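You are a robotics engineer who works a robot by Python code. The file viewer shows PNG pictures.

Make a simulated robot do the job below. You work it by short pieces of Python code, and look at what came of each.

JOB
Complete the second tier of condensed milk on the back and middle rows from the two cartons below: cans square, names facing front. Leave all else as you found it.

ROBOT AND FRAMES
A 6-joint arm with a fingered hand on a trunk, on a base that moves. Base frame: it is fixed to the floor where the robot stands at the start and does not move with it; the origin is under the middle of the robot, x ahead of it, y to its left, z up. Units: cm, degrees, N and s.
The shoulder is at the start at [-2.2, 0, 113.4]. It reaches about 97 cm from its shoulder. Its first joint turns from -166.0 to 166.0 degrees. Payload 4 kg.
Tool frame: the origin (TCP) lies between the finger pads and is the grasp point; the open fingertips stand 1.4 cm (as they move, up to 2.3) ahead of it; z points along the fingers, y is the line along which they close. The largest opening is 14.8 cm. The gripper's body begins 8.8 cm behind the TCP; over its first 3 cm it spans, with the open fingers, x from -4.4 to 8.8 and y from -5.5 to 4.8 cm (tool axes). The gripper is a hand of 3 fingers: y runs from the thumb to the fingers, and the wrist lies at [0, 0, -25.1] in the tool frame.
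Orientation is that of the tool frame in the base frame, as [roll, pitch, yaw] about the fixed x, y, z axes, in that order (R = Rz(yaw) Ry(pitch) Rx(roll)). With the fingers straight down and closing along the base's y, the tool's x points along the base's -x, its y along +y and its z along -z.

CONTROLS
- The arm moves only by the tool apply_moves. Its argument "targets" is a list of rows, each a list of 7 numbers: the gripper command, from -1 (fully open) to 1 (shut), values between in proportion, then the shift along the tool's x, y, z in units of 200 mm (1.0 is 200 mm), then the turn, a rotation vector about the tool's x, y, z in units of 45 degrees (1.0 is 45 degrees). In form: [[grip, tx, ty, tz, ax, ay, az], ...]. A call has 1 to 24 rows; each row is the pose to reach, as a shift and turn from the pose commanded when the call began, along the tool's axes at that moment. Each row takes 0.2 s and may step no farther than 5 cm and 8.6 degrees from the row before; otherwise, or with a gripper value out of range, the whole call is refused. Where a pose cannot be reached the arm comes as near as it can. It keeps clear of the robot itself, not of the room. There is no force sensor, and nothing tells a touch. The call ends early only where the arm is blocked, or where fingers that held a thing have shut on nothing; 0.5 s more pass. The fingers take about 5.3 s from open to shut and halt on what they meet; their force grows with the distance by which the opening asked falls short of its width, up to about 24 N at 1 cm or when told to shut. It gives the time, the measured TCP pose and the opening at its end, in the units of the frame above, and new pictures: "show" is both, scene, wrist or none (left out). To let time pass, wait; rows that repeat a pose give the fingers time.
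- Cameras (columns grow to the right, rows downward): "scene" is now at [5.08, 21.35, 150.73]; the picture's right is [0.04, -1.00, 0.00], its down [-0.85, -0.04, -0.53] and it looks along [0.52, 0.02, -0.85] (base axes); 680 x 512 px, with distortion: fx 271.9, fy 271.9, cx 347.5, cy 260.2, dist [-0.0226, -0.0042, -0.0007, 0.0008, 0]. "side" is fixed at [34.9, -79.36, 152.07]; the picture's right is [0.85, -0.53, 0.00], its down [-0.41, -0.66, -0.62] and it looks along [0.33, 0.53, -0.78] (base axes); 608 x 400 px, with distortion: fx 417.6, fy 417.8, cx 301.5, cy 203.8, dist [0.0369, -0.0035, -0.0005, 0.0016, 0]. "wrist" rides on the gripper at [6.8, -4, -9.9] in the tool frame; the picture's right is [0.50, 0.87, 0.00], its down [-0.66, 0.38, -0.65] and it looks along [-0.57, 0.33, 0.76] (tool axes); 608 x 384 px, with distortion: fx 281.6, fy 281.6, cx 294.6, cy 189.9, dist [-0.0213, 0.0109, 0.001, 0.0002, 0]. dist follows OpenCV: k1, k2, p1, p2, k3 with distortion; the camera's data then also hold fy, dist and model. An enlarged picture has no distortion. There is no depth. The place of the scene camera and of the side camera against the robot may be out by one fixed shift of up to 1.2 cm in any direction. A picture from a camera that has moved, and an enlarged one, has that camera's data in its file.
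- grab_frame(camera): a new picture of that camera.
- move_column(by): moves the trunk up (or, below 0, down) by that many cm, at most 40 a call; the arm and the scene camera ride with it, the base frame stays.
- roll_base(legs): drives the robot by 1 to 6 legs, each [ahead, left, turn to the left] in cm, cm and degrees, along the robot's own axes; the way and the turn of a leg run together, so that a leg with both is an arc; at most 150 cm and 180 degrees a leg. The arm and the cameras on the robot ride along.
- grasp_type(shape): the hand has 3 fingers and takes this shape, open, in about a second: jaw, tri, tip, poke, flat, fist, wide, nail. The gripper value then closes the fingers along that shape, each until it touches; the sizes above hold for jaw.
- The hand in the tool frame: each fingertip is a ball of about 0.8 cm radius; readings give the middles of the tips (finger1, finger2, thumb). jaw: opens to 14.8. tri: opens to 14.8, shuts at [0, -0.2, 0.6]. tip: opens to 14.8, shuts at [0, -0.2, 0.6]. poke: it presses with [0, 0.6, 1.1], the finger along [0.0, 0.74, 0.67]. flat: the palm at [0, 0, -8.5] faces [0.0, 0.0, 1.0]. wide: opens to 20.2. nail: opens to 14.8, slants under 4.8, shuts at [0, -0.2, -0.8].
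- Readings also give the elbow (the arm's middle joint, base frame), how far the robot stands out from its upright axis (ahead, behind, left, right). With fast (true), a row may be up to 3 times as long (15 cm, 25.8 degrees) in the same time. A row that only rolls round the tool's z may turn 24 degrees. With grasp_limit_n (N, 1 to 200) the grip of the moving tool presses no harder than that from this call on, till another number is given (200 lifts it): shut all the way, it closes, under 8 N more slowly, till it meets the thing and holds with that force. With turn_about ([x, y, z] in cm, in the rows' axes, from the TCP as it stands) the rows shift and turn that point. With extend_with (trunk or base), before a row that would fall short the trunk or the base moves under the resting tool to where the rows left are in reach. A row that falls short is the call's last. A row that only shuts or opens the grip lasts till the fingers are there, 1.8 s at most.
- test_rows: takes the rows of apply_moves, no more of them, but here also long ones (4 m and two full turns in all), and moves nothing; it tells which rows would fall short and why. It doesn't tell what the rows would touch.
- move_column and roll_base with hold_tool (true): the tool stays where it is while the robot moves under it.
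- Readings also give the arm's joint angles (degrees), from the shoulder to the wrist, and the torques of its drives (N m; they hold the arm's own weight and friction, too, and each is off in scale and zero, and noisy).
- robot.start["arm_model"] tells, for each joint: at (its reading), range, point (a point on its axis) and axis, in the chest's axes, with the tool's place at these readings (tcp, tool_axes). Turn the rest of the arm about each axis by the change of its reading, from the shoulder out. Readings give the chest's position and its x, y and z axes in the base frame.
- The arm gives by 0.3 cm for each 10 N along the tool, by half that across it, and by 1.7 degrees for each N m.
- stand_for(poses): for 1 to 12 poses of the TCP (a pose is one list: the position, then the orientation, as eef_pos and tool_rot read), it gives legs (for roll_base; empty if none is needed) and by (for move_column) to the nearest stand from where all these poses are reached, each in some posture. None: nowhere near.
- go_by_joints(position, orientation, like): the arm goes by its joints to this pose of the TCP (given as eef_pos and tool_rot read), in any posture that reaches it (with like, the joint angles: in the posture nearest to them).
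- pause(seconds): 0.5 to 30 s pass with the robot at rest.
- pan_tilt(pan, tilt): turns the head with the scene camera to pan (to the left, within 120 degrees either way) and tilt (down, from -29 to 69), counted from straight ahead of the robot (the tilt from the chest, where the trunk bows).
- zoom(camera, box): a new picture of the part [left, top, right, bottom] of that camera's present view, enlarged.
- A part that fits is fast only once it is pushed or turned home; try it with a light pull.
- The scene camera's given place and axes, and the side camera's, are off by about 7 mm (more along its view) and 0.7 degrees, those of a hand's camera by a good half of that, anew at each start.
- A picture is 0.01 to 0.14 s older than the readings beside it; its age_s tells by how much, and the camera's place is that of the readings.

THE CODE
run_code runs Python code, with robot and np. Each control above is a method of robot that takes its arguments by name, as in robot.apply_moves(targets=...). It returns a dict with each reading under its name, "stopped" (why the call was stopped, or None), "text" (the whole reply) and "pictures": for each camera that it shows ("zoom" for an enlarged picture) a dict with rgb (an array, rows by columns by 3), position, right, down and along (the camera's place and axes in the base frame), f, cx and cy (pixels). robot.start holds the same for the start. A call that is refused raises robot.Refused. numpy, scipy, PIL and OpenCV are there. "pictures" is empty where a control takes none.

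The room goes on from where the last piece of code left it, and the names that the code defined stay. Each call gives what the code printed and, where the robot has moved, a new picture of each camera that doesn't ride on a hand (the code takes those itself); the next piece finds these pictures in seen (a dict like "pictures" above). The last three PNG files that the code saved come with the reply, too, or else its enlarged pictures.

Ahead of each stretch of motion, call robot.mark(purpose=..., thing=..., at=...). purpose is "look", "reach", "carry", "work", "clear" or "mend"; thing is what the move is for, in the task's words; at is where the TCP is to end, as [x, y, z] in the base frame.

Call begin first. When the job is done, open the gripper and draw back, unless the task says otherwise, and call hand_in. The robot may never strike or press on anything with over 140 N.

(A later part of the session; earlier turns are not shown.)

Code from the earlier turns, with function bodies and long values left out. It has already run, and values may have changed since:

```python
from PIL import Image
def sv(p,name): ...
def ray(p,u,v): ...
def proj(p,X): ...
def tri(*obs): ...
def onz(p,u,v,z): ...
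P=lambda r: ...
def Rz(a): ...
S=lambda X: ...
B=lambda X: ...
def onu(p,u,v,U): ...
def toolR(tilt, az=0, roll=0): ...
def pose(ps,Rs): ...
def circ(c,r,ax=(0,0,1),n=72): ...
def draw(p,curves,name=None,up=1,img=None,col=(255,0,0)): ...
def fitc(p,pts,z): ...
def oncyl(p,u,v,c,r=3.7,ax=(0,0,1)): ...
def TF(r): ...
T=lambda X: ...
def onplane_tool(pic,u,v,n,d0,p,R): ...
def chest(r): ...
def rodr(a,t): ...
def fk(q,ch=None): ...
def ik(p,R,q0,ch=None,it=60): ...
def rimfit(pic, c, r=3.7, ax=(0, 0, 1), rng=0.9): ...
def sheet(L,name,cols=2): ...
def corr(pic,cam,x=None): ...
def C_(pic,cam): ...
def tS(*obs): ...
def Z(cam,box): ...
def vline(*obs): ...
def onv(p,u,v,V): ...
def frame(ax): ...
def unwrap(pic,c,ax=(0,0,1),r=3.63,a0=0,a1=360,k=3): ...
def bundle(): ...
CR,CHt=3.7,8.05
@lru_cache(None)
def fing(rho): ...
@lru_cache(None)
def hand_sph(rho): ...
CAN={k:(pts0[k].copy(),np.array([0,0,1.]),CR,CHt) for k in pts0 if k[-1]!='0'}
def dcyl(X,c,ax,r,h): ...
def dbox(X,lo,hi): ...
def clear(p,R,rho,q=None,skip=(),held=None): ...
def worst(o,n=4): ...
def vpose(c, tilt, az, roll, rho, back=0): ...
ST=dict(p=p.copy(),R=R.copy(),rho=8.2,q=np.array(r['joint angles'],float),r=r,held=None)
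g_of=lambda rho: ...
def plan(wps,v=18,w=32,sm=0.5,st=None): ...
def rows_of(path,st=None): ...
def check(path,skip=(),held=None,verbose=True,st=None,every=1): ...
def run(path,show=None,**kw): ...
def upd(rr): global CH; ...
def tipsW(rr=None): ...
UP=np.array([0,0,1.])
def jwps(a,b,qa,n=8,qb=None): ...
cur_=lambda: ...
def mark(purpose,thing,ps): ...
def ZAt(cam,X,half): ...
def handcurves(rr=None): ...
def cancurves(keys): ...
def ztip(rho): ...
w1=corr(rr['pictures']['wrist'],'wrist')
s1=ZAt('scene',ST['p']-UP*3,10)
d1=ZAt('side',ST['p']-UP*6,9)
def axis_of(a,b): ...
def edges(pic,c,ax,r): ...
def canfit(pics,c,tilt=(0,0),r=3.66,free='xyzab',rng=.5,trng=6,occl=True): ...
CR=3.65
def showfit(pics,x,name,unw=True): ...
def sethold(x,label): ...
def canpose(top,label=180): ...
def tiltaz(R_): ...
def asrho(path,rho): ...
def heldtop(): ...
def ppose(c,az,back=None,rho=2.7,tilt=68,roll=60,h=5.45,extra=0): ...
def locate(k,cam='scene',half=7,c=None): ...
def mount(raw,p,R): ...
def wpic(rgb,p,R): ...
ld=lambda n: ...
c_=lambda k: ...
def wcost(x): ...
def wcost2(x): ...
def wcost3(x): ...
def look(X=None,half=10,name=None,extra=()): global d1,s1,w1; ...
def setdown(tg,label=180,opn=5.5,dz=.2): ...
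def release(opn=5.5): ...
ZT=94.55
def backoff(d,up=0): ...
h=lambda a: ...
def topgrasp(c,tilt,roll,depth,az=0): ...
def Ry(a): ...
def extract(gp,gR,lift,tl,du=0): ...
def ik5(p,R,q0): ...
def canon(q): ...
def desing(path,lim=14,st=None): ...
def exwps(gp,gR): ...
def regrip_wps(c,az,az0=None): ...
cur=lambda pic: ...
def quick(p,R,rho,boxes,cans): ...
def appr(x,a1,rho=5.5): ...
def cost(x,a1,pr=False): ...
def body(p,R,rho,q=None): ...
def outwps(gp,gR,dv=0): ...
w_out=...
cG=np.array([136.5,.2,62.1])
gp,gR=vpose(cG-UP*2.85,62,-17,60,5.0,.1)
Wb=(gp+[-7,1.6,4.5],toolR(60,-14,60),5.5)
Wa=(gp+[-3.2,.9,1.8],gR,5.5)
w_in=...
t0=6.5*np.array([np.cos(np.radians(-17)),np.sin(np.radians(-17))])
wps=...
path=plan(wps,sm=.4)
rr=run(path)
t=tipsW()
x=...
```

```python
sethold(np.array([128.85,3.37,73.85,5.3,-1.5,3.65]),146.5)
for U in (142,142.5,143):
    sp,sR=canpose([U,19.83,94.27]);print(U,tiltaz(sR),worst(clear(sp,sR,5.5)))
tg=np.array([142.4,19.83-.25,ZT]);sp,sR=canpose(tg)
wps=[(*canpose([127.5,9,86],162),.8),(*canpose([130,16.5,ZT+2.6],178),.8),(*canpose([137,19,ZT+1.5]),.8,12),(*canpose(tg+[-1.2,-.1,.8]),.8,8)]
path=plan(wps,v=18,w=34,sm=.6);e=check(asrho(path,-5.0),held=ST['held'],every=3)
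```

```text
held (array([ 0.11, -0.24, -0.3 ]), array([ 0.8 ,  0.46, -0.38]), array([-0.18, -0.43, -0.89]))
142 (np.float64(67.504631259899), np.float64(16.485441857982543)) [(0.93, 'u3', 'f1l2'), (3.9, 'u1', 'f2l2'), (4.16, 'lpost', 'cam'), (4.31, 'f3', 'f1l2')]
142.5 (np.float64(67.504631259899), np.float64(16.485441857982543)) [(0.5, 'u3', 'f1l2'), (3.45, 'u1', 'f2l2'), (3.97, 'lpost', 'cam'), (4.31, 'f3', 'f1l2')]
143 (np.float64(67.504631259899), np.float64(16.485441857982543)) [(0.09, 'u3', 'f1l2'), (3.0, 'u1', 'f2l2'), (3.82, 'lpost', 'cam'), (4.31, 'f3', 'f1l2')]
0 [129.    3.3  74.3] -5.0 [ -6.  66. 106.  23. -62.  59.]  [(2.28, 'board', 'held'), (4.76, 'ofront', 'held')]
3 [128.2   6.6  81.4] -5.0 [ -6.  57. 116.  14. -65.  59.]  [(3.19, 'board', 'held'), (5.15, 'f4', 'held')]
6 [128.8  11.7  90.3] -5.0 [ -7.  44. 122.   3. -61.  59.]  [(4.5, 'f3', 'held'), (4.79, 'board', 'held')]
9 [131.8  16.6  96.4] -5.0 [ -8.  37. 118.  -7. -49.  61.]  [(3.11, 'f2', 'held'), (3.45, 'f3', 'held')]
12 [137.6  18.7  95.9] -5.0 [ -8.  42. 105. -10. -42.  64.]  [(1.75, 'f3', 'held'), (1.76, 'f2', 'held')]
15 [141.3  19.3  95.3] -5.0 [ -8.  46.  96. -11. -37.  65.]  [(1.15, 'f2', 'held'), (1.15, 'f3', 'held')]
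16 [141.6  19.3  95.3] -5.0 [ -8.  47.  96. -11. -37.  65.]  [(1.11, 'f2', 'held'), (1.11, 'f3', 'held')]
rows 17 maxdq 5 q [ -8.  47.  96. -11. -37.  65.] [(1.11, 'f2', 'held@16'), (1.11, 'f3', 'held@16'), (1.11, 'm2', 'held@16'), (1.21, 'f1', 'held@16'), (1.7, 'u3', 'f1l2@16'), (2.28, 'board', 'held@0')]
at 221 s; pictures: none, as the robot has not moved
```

```python
mark('carry','last condensed milk can to the gap in the middle row',sp)
rr=run(path);print(rr['joint torques'])
look(half=9);x=canfit([w1],heldtop(),r=3.65);print(x,heldtop())
if np.linalg.norm(x[:3]-heldtop())<.6 and np.abs(x[3:5]).max()<4 and not rr['stopped']:
    setdown(tg,dz=.3)
    mark('clear','condensed milk can in front of the gap',ST['p']);release(5.5)
    look(half=9,name='k1.png',extra=cancurves(['u1','u3','t2','f1','f3']))
    x=canfit([w1],tg,r=3.65);print(x,tg);showfit([w1],x,'k2.png')
    print(canfit([s1,d1],[142.4,19.83,94.27],r=3.67,free='xy'))
```

```text
at [141.46  19.35  95.28] err [-0.09  0.04  0.02] [ 0.01 -0.16 -0.27] w 5.97 rho [0.69 4.69 4.78] z [0.56 0.44 0.5 ] q [ -8.4  46.7  95.7 -10.8 -37.2  64.8] chest [ 63.65   4.5  113.76]
[0.76, -25.72, -0.44, -7.47, 0.13, -1.96, -0.08]
[141.27  19.56  95.5    1.5    0.56   3.65] [141.2   19.48  95.35]
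at [142.72  19.48  94.37] err [-0.03  0.07  0.21] [ 0.06 -0.36 -0.21] w 5.91 rho [0.69 4.69 4.72] z [0.56 0.44 0.45] q [ -8.4  48.9  92.5 -11.1 -36.5  65.2] chest [ 63.62   4.48 113.76]
torques [0.61, -21.69, -0.31, -4.86, -0.1, -0.51, -0.14]
at [142.62  19.39  94.17] err [-0.13 -0.02  0.01] [ 0.09 -0.24 -0.15] w 9.64 rho [5.52 5.44 5.58] z [0.48 0.58 0.52] q [ -8.4  49.1  92.4 -11.1 -36.4  65.2] chest [ 63.61   4.49 113.76]
torques [0.75, -23.34, -0.6, -5.32, 0.1, -0.85, -0.03]
[142.46  19.6   94.81   0.36   0.06   3.65] [142.4   19.58  94.55]
[142.52  19.73  94.27   0.     0.     3.67]
at 228 s; pictures: scene, side, k1.png, k2.png
```

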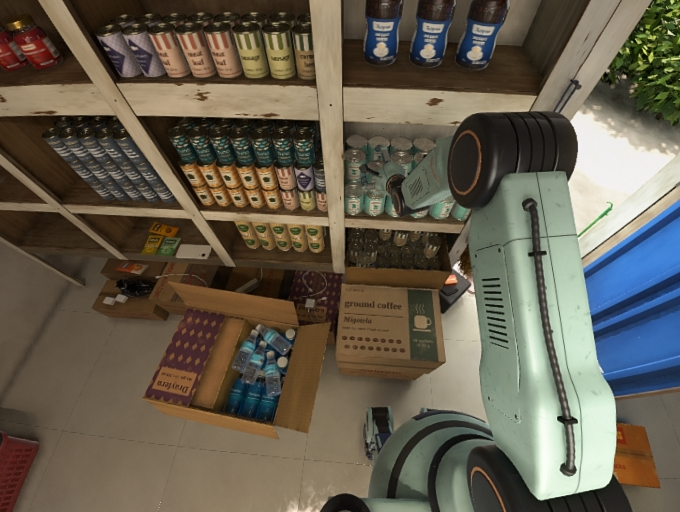

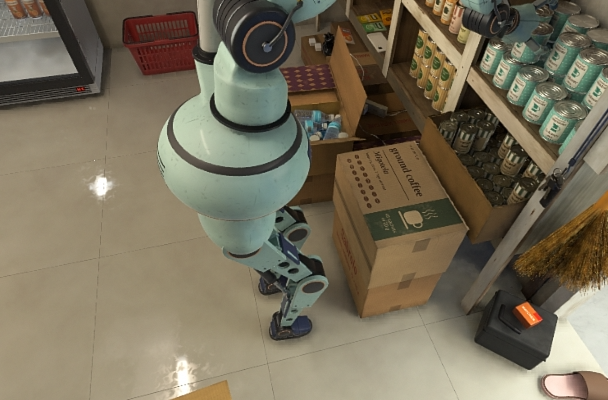

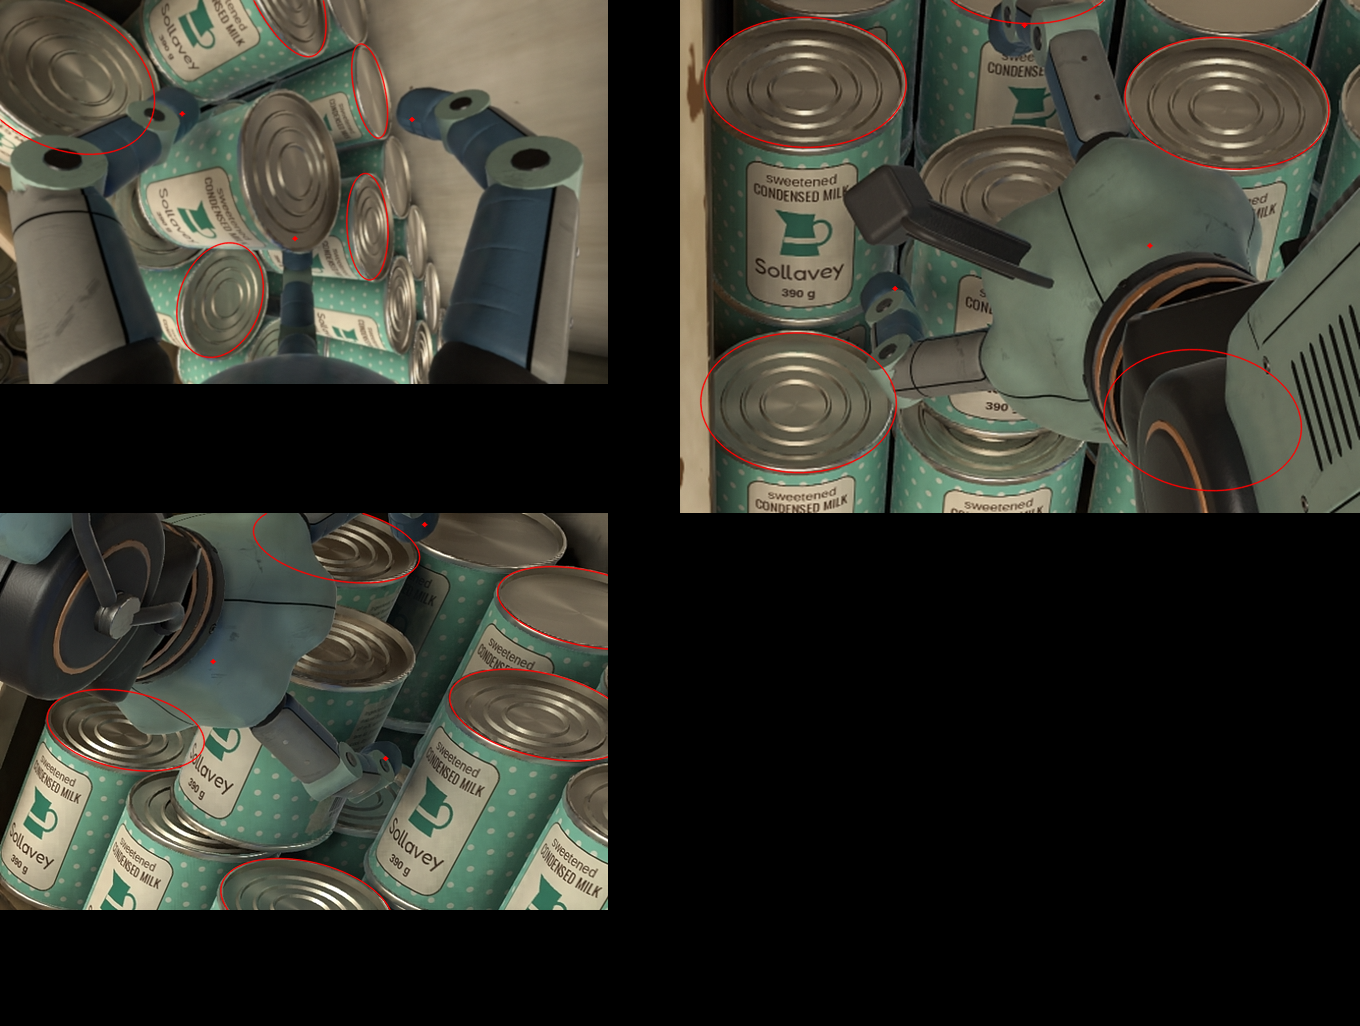

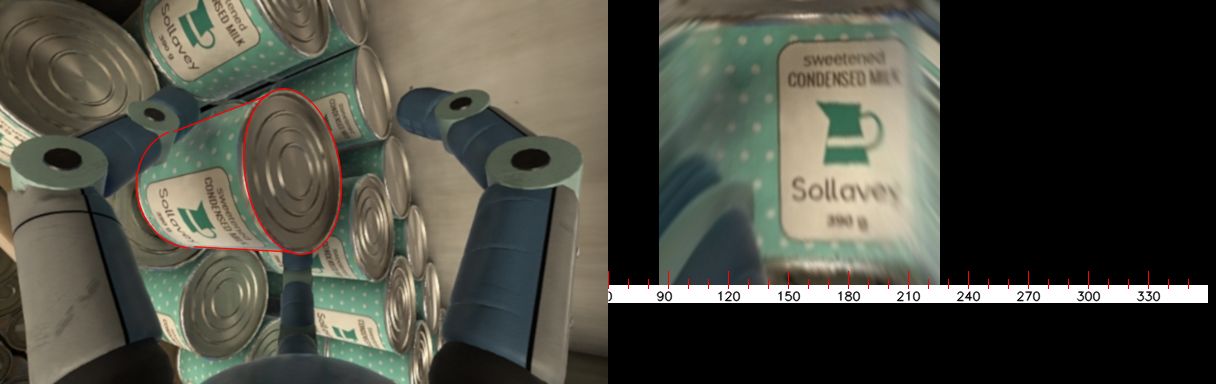

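```python
c0=np.array([142.5,19.6]);c1=CAN['m2'][0][:2]+[.05,-.15]
CAN['N']=(np.r_[c0,94.55],UP,3.55,CHt)
H_=5.6
w_re=[ppose(c0,13,2.4,5.4,h=5.1)+(6,),ppose(c0,9,3.4,4.3,h=H_)+(6,),ppose(c0,5,extra=.6,h=H_)+(6,)]
ce=c0+(c1-c0)*.8
w_pu=[ppose(c0,5,h=H_)+(2,),ppose(ce,5,h=H_)+(3,)]
e=check(plan(w_re,sm=.4),verbose=False)
check(plan(w_pu+[ppose(c1,5,h=H_)+(3,)],sm=.4,st=e),skip=['N'],st=e,verbose=False)
mark('work','slide the last can into the gap of the middle row',ppose(c1,5,h=H_)[0])
rr=run(plan(w_re,sm=.4));print(rr['joint torques'])
rr=run(plan(w_pu,sm=.4));print(rr['joint torques'])
look(ST['p']+[3,0,-2],half=9,name='h4.png',extra=cancurves(['u1','u3','t2','f2'])+[circ([*ce,94.27],3.66)])
print(canfit([s1,d1],[*ce,94.27],r=3.67,free='xyab'),canfit([w1],[*ce,94.6],r=3.65,free='xyz'),ce)
```

```text
rows 15 maxdq 4 q [-14.  47. 102.  13. -44.  52.] [(0.24, 'N', 'f2l2@0'), (0.72, 'u3', 'f1l2@0'), (3.87, 'u1', 'f2l2@0'), (4.26, 'f3', 'f1l2@1'), (4.28, 'f1', 'f2l2@1'), (4.29, 'lpost', 'cam@0')]
rows 13 maxdq 1 q [-13.  52.  88.  14. -35.  50.] [(0.84, 'u3', 'f1l2@12'), (2.06, 'lpost', 'cam@12'), (2.35, 'u1', 'f2l2@12'), (3.81, 'lwall', 'cam@12'), (4.36, 'f3', 'f1l2@4'), (4.37, 'f2', 'f2l2@3')]
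at [138.2   19.26  93.27] err [-0.08  0.03 -0.05] [0.09 0.2  0.11] w 3.69 rho [2.68 2.53 2.74] z [0.63 0.64 0.57] q [-14.   46.7 101.9  13.2 -44.2  52.5] chest [ 63.62   4.48 113.76]
[0.38, -22.22, -0.52, -4.68, -0.15, -0.85, -0.07]
at [143.22  19.41  93.31] err [-0.15  0.07 -0.01] [0.12 0.25 0.19] w 3.77 rho [2.65 2.73 2.74] z [0.6  0.59 0.57] q [-12.8  50.9  90.5  13.5 -36.9  50.9] chest [ 63.6    4.48 113.76]
[0.48, -23.88, -0.4, -5.83, -0.05, -1.08, -0.07]
[146.68  19.94  94.27  -1.17   0.75   3.67] [146.67  19.93  94.73   0.     0.     3.65] [147.    19.65]
at 234 s; pictures: scene, side, h4.png
```

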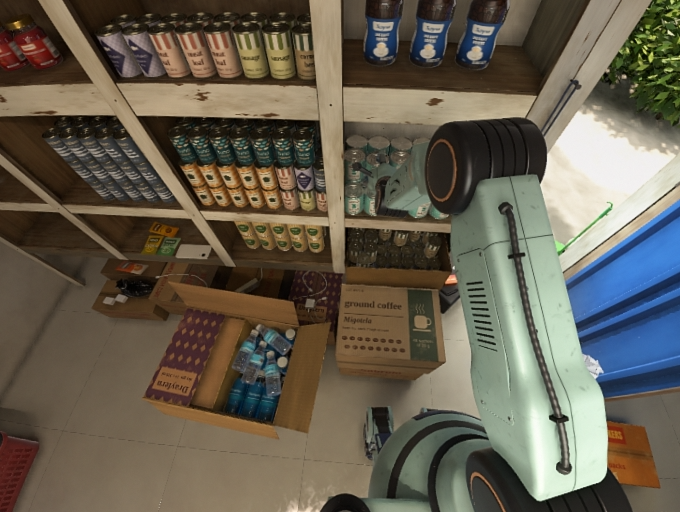

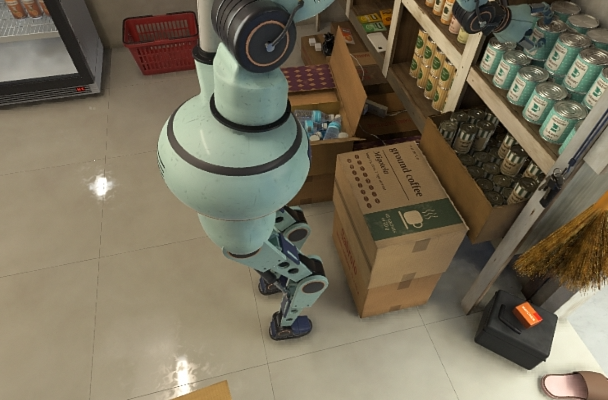

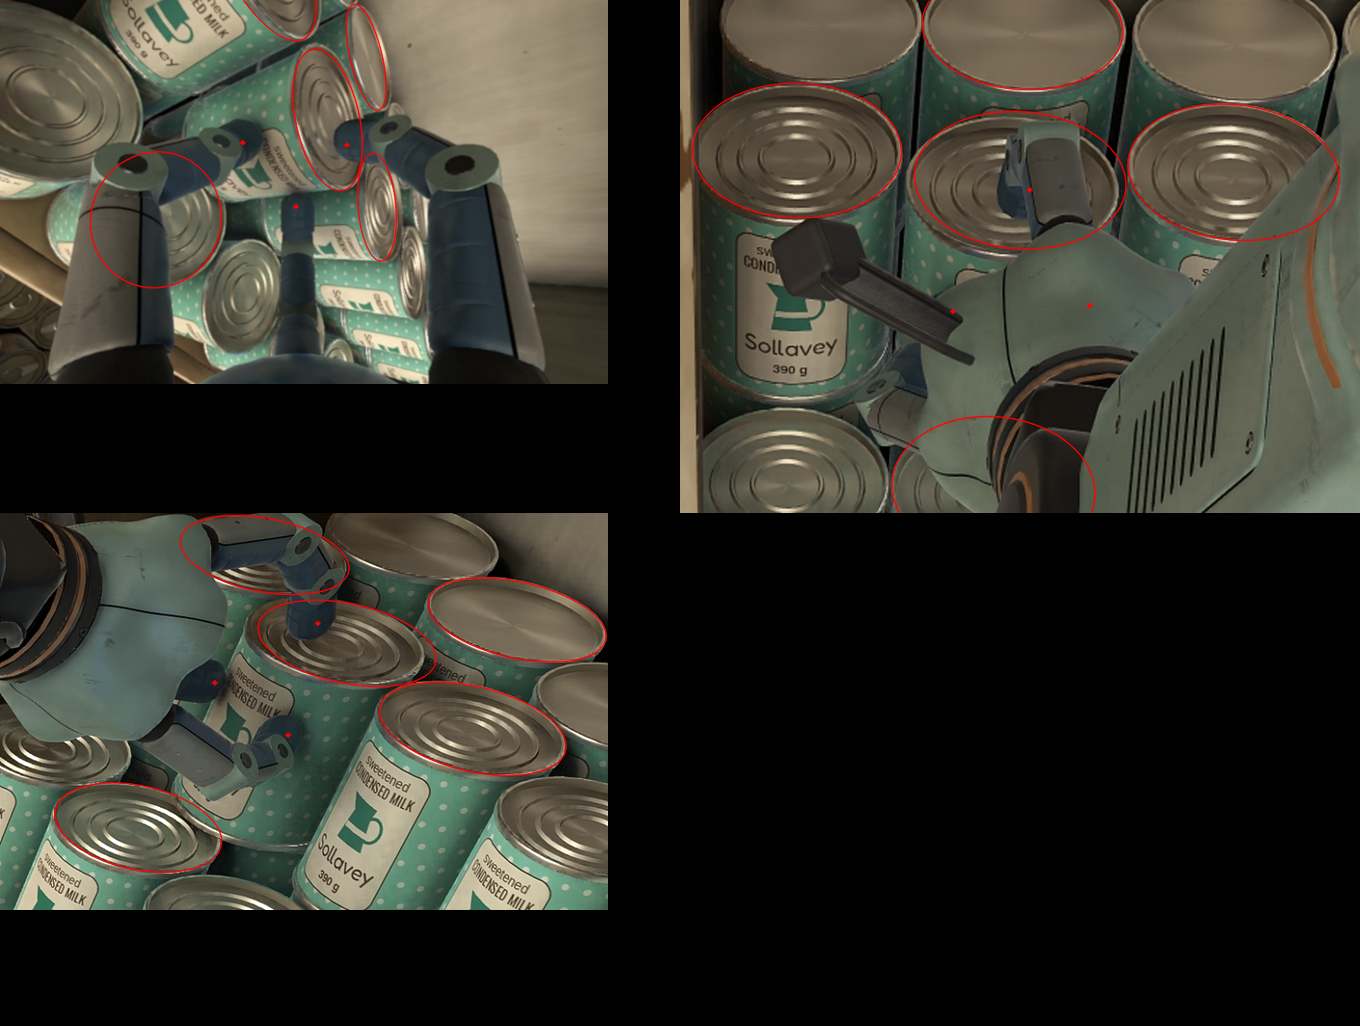

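```python
rr=run(plan([ppose(ce+[1.35,-.12],5,h=H_)+(2.5,)],sm=.4));print(rr['joint torques'])
tg=CAN['m2'][0]+UP*8.08
look(ST['p']+[3,0,-2],half=9,name='h4.png',extra=cancurves(['u1','u3','t2','f2'])+[circ(tg,3.66)])
print(canfit([s1,d1],tg,r=3.67,free='xyab'),tg)
```

```text
at [144.5   19.26  93.34] err [-0.23  0.05  0.02] [0.12 0.25 0.19] w 3.76 rho [2.65 2.73 2.74] z [0.6  0.59 0.57] q [-12.4  52.1  87.3  13.4 -34.9  50.6] chest [ 63.6    4.48 113.76]
[0.88, -24.09, -0.23, -6.0, -0.13, -1.01, -0.02]
[148.01  19.82  94.27  -0.9    0.4    3.67] [148.08  19.81  94.27]
at 235 s; pictures: scene, side, h4.png
```

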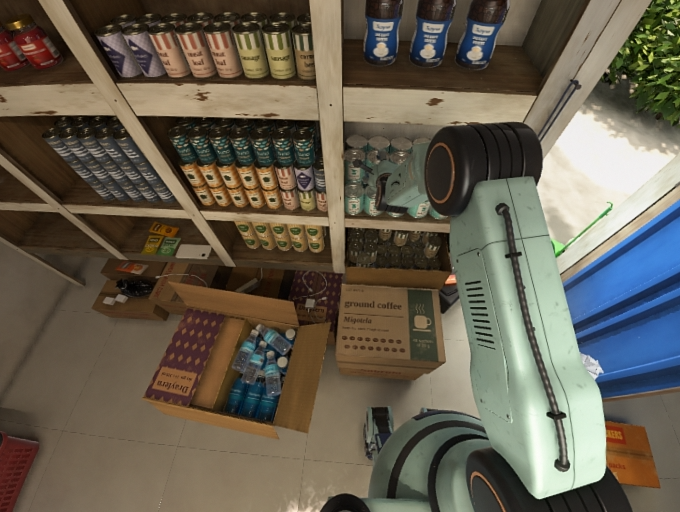

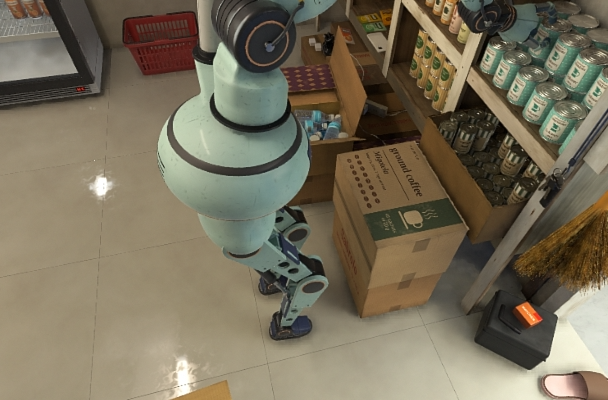

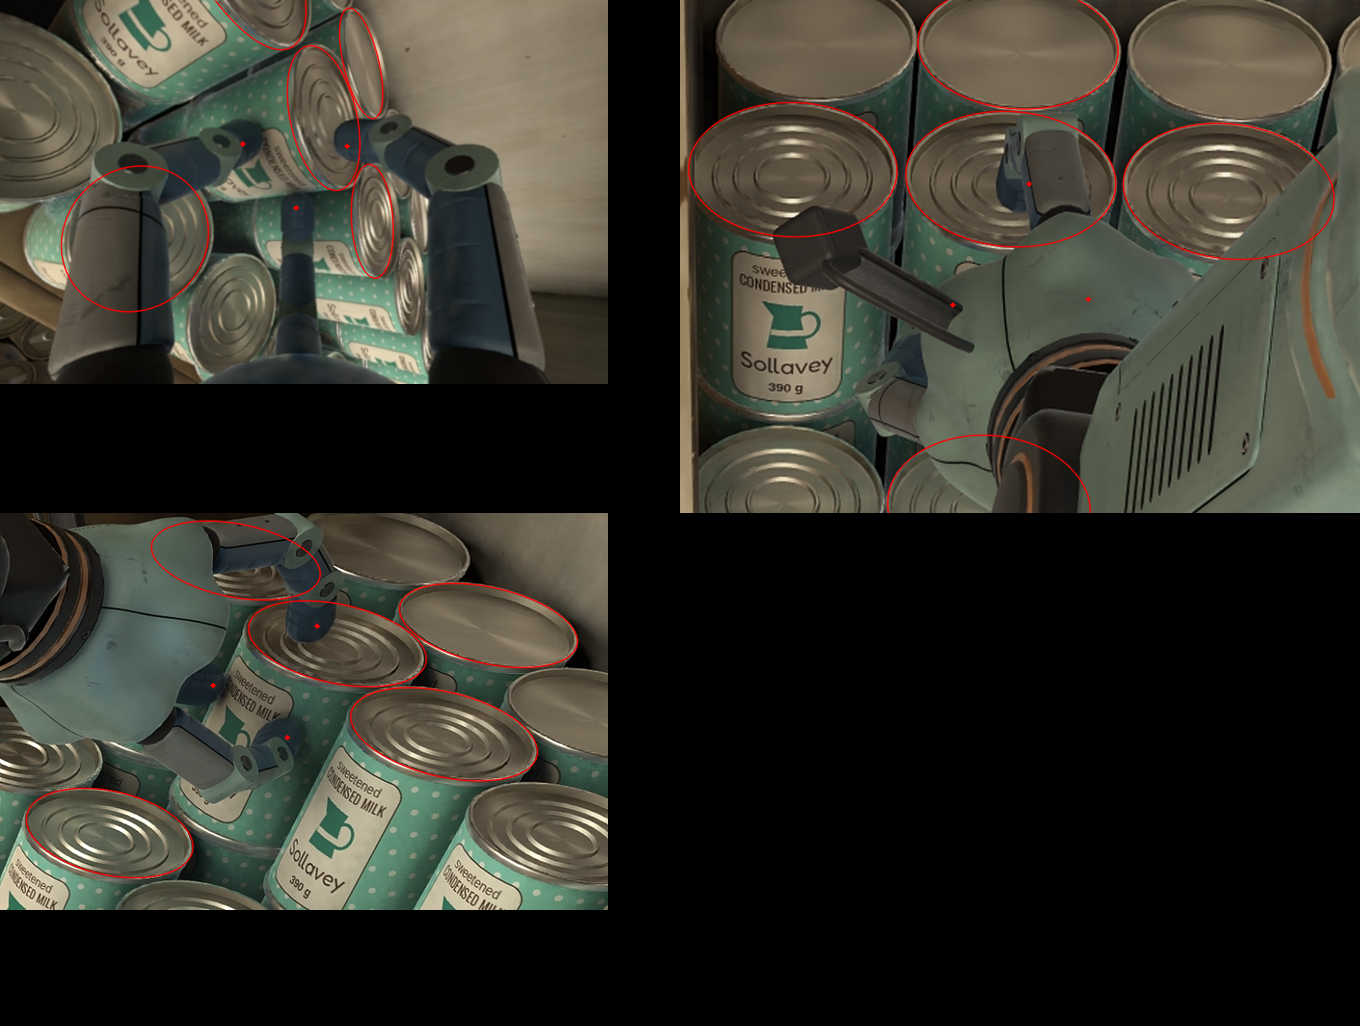

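```python
CAN.pop('N',None); CAN['u2']=(np.array([148.02,19.82,94.27]),UP,CR,CHt)
print(ST['p'],ST['rho'],ST['q'])
wps=[(backoff(5,.8),ST['R'],2.7,7),(np.array([130,17,95.]),toolR(64,3,60),4,14),(np.array([110,0,78.]),toolR(55,10,60),8.2)]
path=plan(wps); print(len(path)); check(path)
```

```text
[144.73  19.21  93.32] 2.699999999999996 [-12.4  52.1   0.   87.3  13.4 -34.9  50.6]
28
0 [144.4  19.2  93.4] 2.7 [-12.  52.  88.  13. -35.  50.]  [(-0.33, 'u2', 'f2l2'), (0.8, 'u3', 'f1l2')]
1 [143.6  19.1  93.5] 2.7 [-13.  51.  90.  13. -37.  51.]  [(0.38, 'u2', 'f2l2'), (1.43, 'u3', 'f1l2')]
2 [142.4  19.   93.7] 2.7 [-13.  50.  93.  13. -38.  51.]  [(0.97, 'u2', 'f0l2'), (2.4, 'u3', 'f1l2')]
3 [141.1  18.9  93.9] 2.7 [-13.  48.  96.  13. -40.  52.]  [(1.83, 'u2', 'f0l2'), (3.28, 'lpost', 'cam')]
4 [139.6  18.7  94.1] 2.78 [-13.  47. 100.  13. -42.  52.]  [(3.12, 'u2', 'f0l2'), (4.29, 'lpost', 'cam')]
5 [137.9  18.4  94.3] 2.95 [-13.  45. 103.  13. -43.  52.]  [(4.71, 'u2', 'f0l2'), (5.28, 'f3', 'f1l2')]
6 [136.   18.1  94.5] 3.2 [-14.  43. 107.  14. -44.  52.]  [(5.72, 'f3', 'f1l2'), (5.88, 'f2', 'f2l2')]
7 [134.1  17.7  94.6] 3.45 [-14.  41. 111.  15. -45.  53.]  [(6.49, 'f3', 'f1l2'), (6.53, 'f2', 'f2l2')]
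8 [132.2  17.4  94.8] 3.71 [-14.  39. 115.  15. -46.  53.]  [(7.4, 'f3', 'f1l2'), (7.59, 'f2', 'f2l2')]
9 [130.5  16.9  94.7] 3.96 [-14.  38. 118.  15. -48.  53.]  [(8.28, 'f3', 'f1l2'), (8.61, 'f2', 'f2l2')]
10 [129.   16.1  94.1] 4.21 [-14.  37. 121.  14. -49.  54.]  [(8.92, 'f3', 'f1l2'), (9.38, 'f2', 'f2l2')]
11 [127.8  15.1  93.1] 4.47 [-13.  38. 123.  11. -51.  56.]  [(9.45, 'f3', 'f1l2'), (10.03, 'f2', 'f2l2')]
12 [126.6  14.1  92.1] 4.72 [-11.  38. 125.   9. -53.  57.]  [(10.28, 'f3', 'f1l2'), (10.92, 'f2', 'f2l2')]
13 [125.4  13.1  91.1] 4.97 [-10.  39. 127.   7. -55.  58.]  [(11.39, 'f3', 'f1l2'), (11.5, 'f4', 'f1l2')]
14 [124.2  12.   90. ] 5.23 [ -8.  40. 129.   4. -57.  58.]  [(11.7, 'f3', 'f0l2'), (12.24, 'f4', 'f1l2')]
15 [123.  11.  89.] 5.48 [ -7.  41. 131.   2. -60.  59.]  [(12.03, 'f3', 'f0l2'), (13.23, 'f4', 'f1l2')]
16 [121.8  10.   88. ] 5.73 [ -5.  42. 132.  -0. -62.  59.]  [(12.54, 'f3', 'f0l2'), (13.34, 'f4', 'f0l2')]
17 [120.6   9.   87. ] 5.98 [ -3.  43. 134.  -2. -64.  59.]  [(13.21, 'f3', 'f0l2'), (13.58, 'f4', 'f0l2')]
18 [119.4   7.9  85.9] 6.24 [ -1.  45. 135.  -5. -66.  59.]  [(13.97, 'f4', 'f0l2'), (14.02, 'f3', 'f0l2')]
19 [118.1   6.9  84.9] 6.49 [  1.  46. 136.  -7. -68.  59.]  [(14.51, 'f4', 'f0l2'), (14.95, 'f3', 'f0l2')]
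20 [116.9   5.9  83.9] 6.74 [  3.  48. 137.  -9. -70.  58.]  [(15.18, 'f4', 'f0l2'), (15.99, 'f3', 'f0l2')]
21 [115.7   4.9  82.9] 6.99 [  5.  50. 138. -12. -72.  57.]  [(15.97, 'f4', 'f0l2'), (17.11, 'f3', 'f0l2')]
22 [114.5   3.9  81.9] 7.25 [  8.  52. 139. -14. -74.  56.]  [(16.86, 'f4', 'f0l2'), (17.53, 'board', 'f0l2')]
23 [113.3   2.8  80.8] 7.5 [ 10.  54. 139. -17. -75.  55.]  [(17.85, 'f4', 'f0l2'), (18.01, 'board', 'f0l2')]
24 [112.1   1.8  79.8] 7.75 [ 13.  55. 139. -19. -77.  53.]  [(18.57, 'board', 'f0l2'), (18.63, 'ofront', 'f1l2')]
25 [111.    0.8  78.8] 7.99 [ 16.  57. 139. -22. -78.  52.]  [(18.68, 'ofront', 'f1l2'), (19.16, 'board', 'f0l2')]
26 [110.3   0.2  78.2] 8.15 [ 17.  59. 139. -23. -78.  51.]  [(18.77, 'ofront', 'f1l2'), (19.45, 'oright', 'f1l2')]
27 [110.   0.  78.] 8.2 [ 18.  59. 139. -24. -78.  50.]  [(18.82, 'ofront', 'f1l2'), (19.46, 'oright', 'f1l2')]
rows 28 maxdq 4 q [ 18.  59. 139. -24. -78.  50.] [(-0.33, 'u2', 'f2l2@0'), (0.8, 'u3', 'f1l2@0'), (2.22, 'lpost', 'cam@0'), (2.5, 'u1', 'f2l2@0'), (3.98, 'lwall', 'cam@0'), (4.42, 'f2', 'f2l2@0')]
at 235 s; pictures: none, as the robot has not moved
```

```python
mark('clear','condensed milk can',wps[-1][0]); r=run(path)
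```

```text
at [109.83  -0.02  78.07] err [-0.17 -0.02  0.07] [-0.02 -0.22 -0.33] w 14.78 rho [8.25 8.31 8.23] z [0.63 0.53 0.57] q [ 17.7  59.3 139.3 -23.6 -79.   50.3] chest [ 63.62   4.48 113.76]
at 242 s; pictures: scene, side
```

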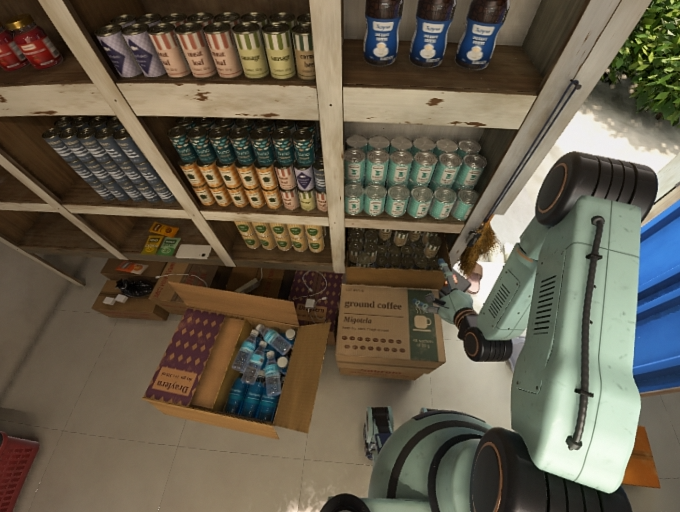

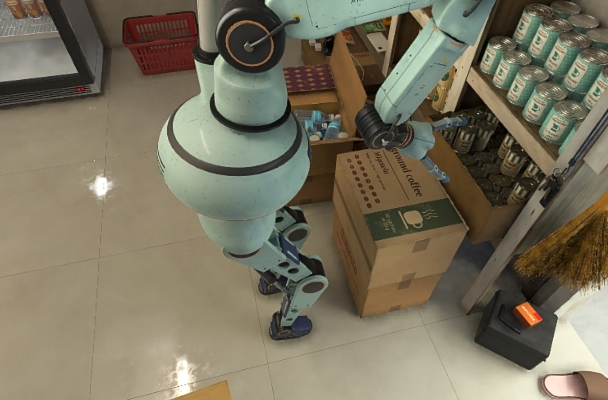

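```python
a=ZAt('scene',np.array([149,8,90.]),20); b=ZAt('side',np.array([147,8,88.]),20); c=ZAt('side',np.array([138,8,45.]),25); d=ZAt('scene',np.array([138,8,45.]),25)
Image.fromarray(a['rgb']).resize((1360,1024),Image.LANCZOS).save('f1.png')
sheet([b['rgb'],c['rgb'],d['rgb']],'f2.png')
print({k:v[0].round(1) for k,v in CAN.items()})
```

```text
{'f1': array([140.4,  27.2,  86.2]), 'f2': array([140.4,  19.9,  86.2]), 'f3': array([140.3,  12.1,  86.2]), 'f4': array([140.2,   4.4,  86.2]), 'f5': array([140.1,  -3.2,  86.2]), 'm1': array([148.1,  27.4,  86.2]), 'm2': array([148.1,  19.8,  86.2]), 'm3': array([147.9,  12. ,  86.2]), 'm4': array([148.1,   4.6,  86.2]), 'm5': array([147.8,  -3.5,  86.2]), 'm6': array([147.6, -11.2,  86.2]), 'b6': array([155.3, -11.2,  86.2]), 't1': array([155.6,  26.9,  94.3]), 't2': array([155.6,  19.5,  94.3]), 't3': array([155.4,  11.9,  94.3]), 't4': array([155.4,   4.3,  94.3]), 't5': array([155.1,  -3.4,  94.3]), 'f6': array([139.9, -11.2,  86. ]), 't6': array([155.2, -11. ,  94.3]), 'u6': array([147.6, -11.2,  94.3]), 'u5': array([147.8,  -3.5,  94.3]), 'cb1': array([128.7,  22.3,  62.4]), 'cb2': array([134.2,  19.6,  62.3]), 'cb3': array([140.1,  19.5,  62.3]), 'cb4': array([143.7,   6.7,  62.4]), 'cb5': array([138.5,  -6.1,  62.5]), 'u4': array([147.9,   4.5,  94.3]), 'u3': array([147.8,  12.2,  94.3]), 'cb6': array([146. ,  13. ,  62.3]), 'cb7': array([146. ,   0.5,  62.3]), 'u1': array([148.2,  27.4,  94.3]), 'u2': array([148. ,  19.8,  94.3])}
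at 242 s; pictures: f1.png, f2.png
```

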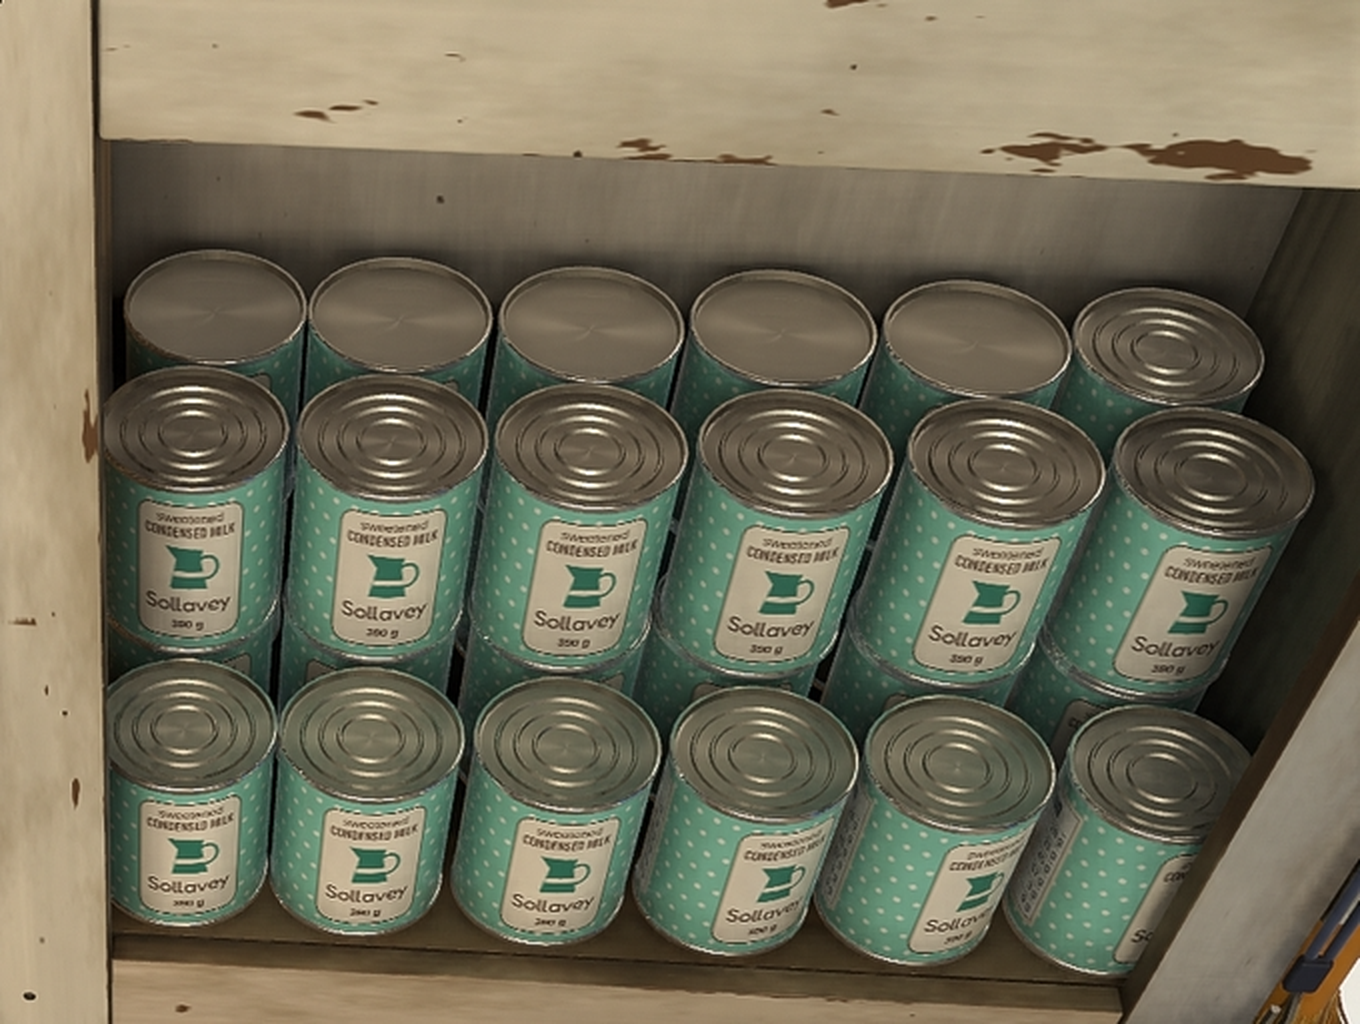

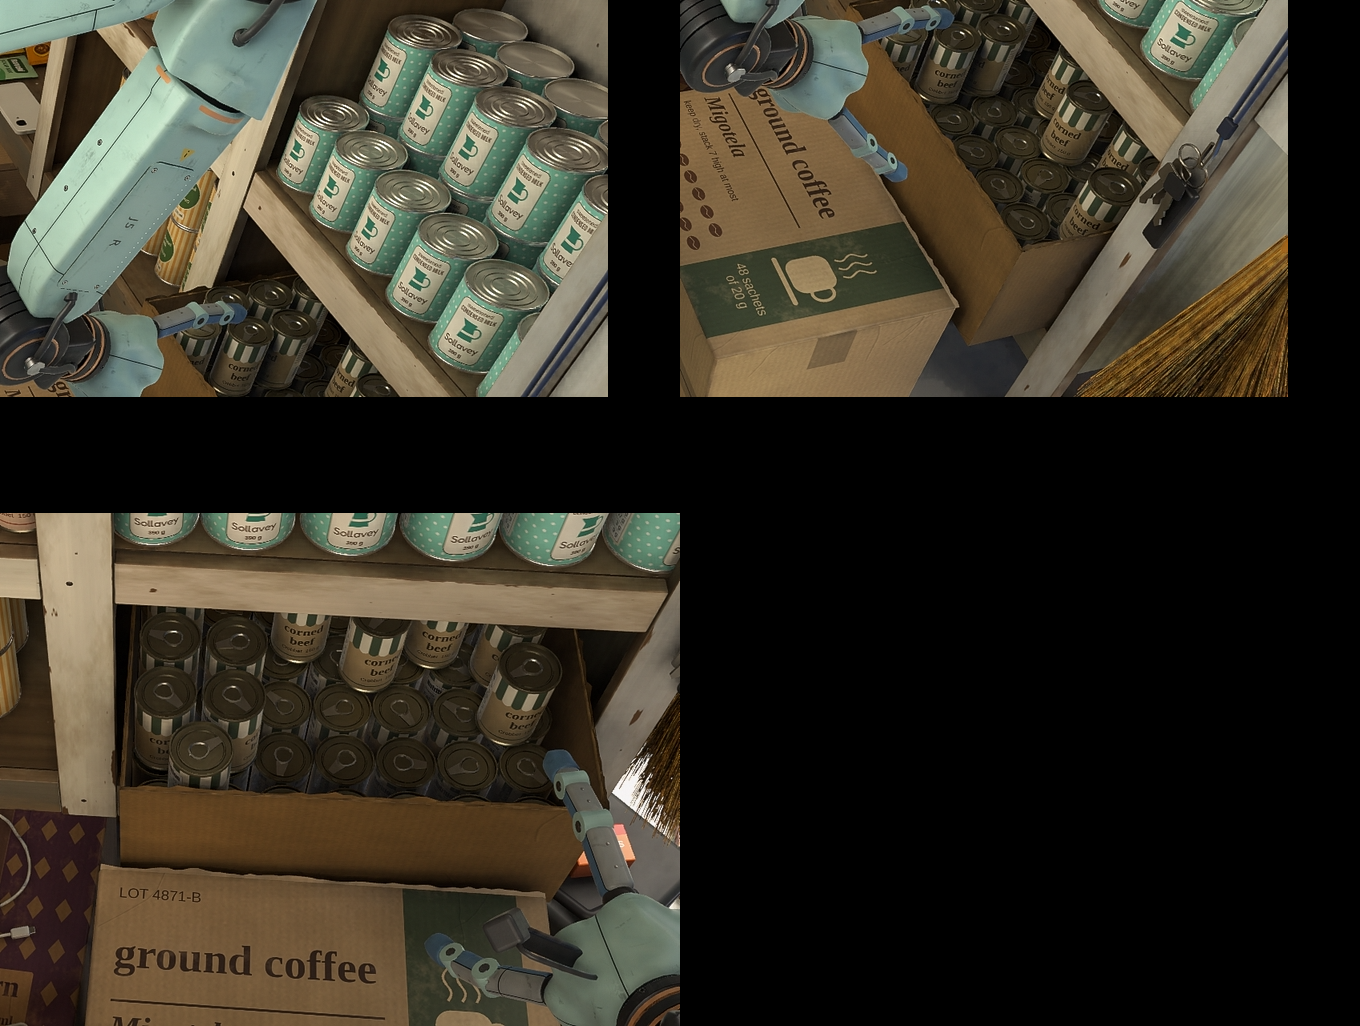

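```python
s0=robot.start['pictures']['side']['rgb']; sN=robot.grab_frame(camera='side')['pictures']['side']['rgb']
def up(x): return np.array(Image.fromarray(np.ascontiguousarray(x[:,280:])).resize((656,800),Image.LANCZOS))
sheet([up(s0),up(sN)],'cmp.png')
def up2(x): return np.array(Image.fromarray(np.ascontiguousarray(x[:170,460:])).resize((666,765),Image.LANCZOS))
sheet([up2(s0),up2(sN)],'cmp2.png')
```

```text
at 242 s; pictures: cmp.png, cmp2.png
```

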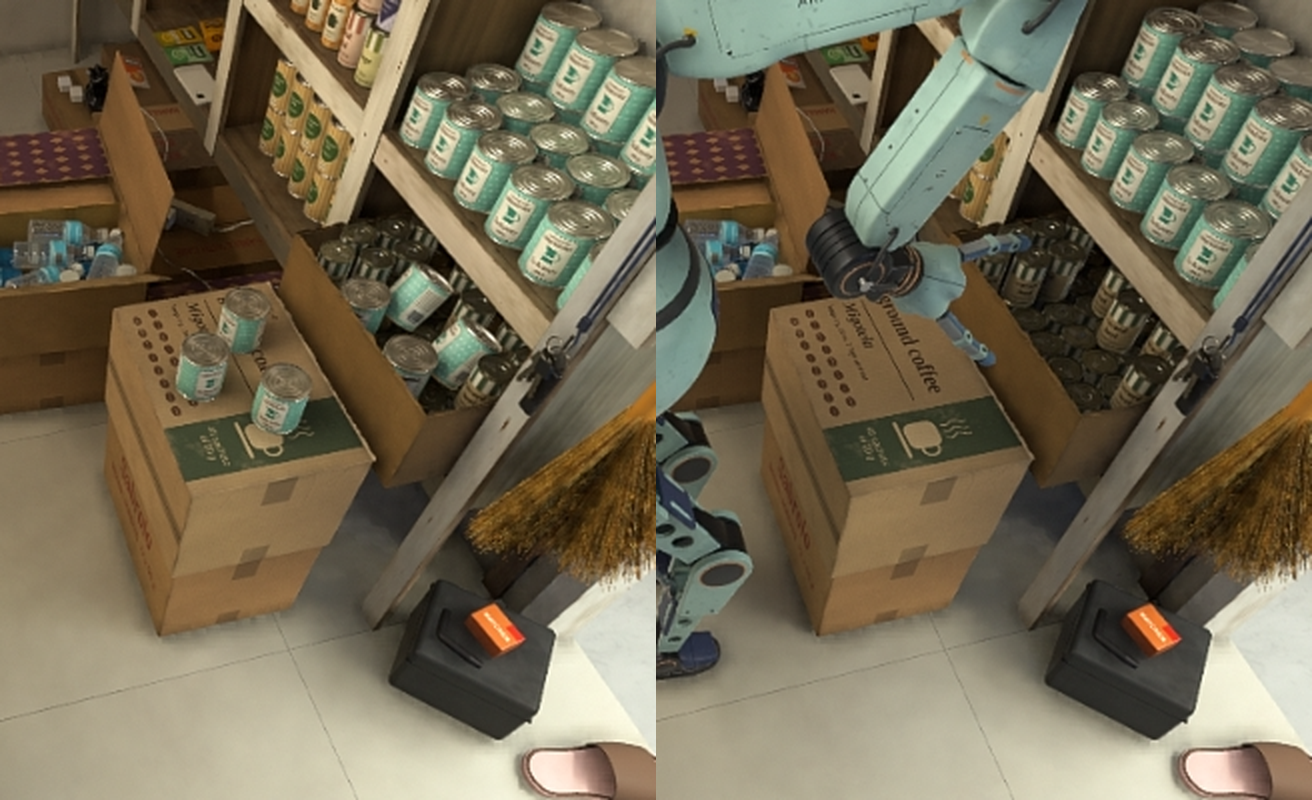

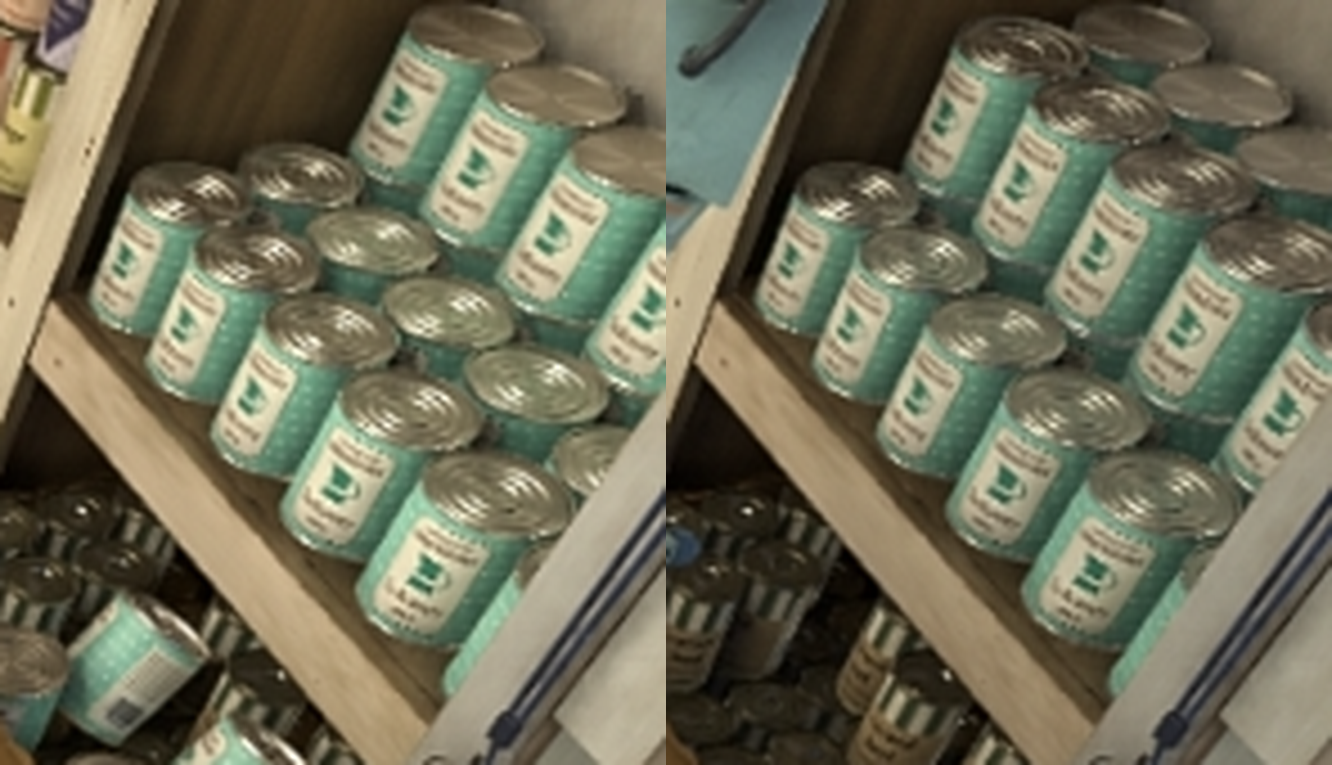

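Request:
hand_in()

```text
Handed in.
```

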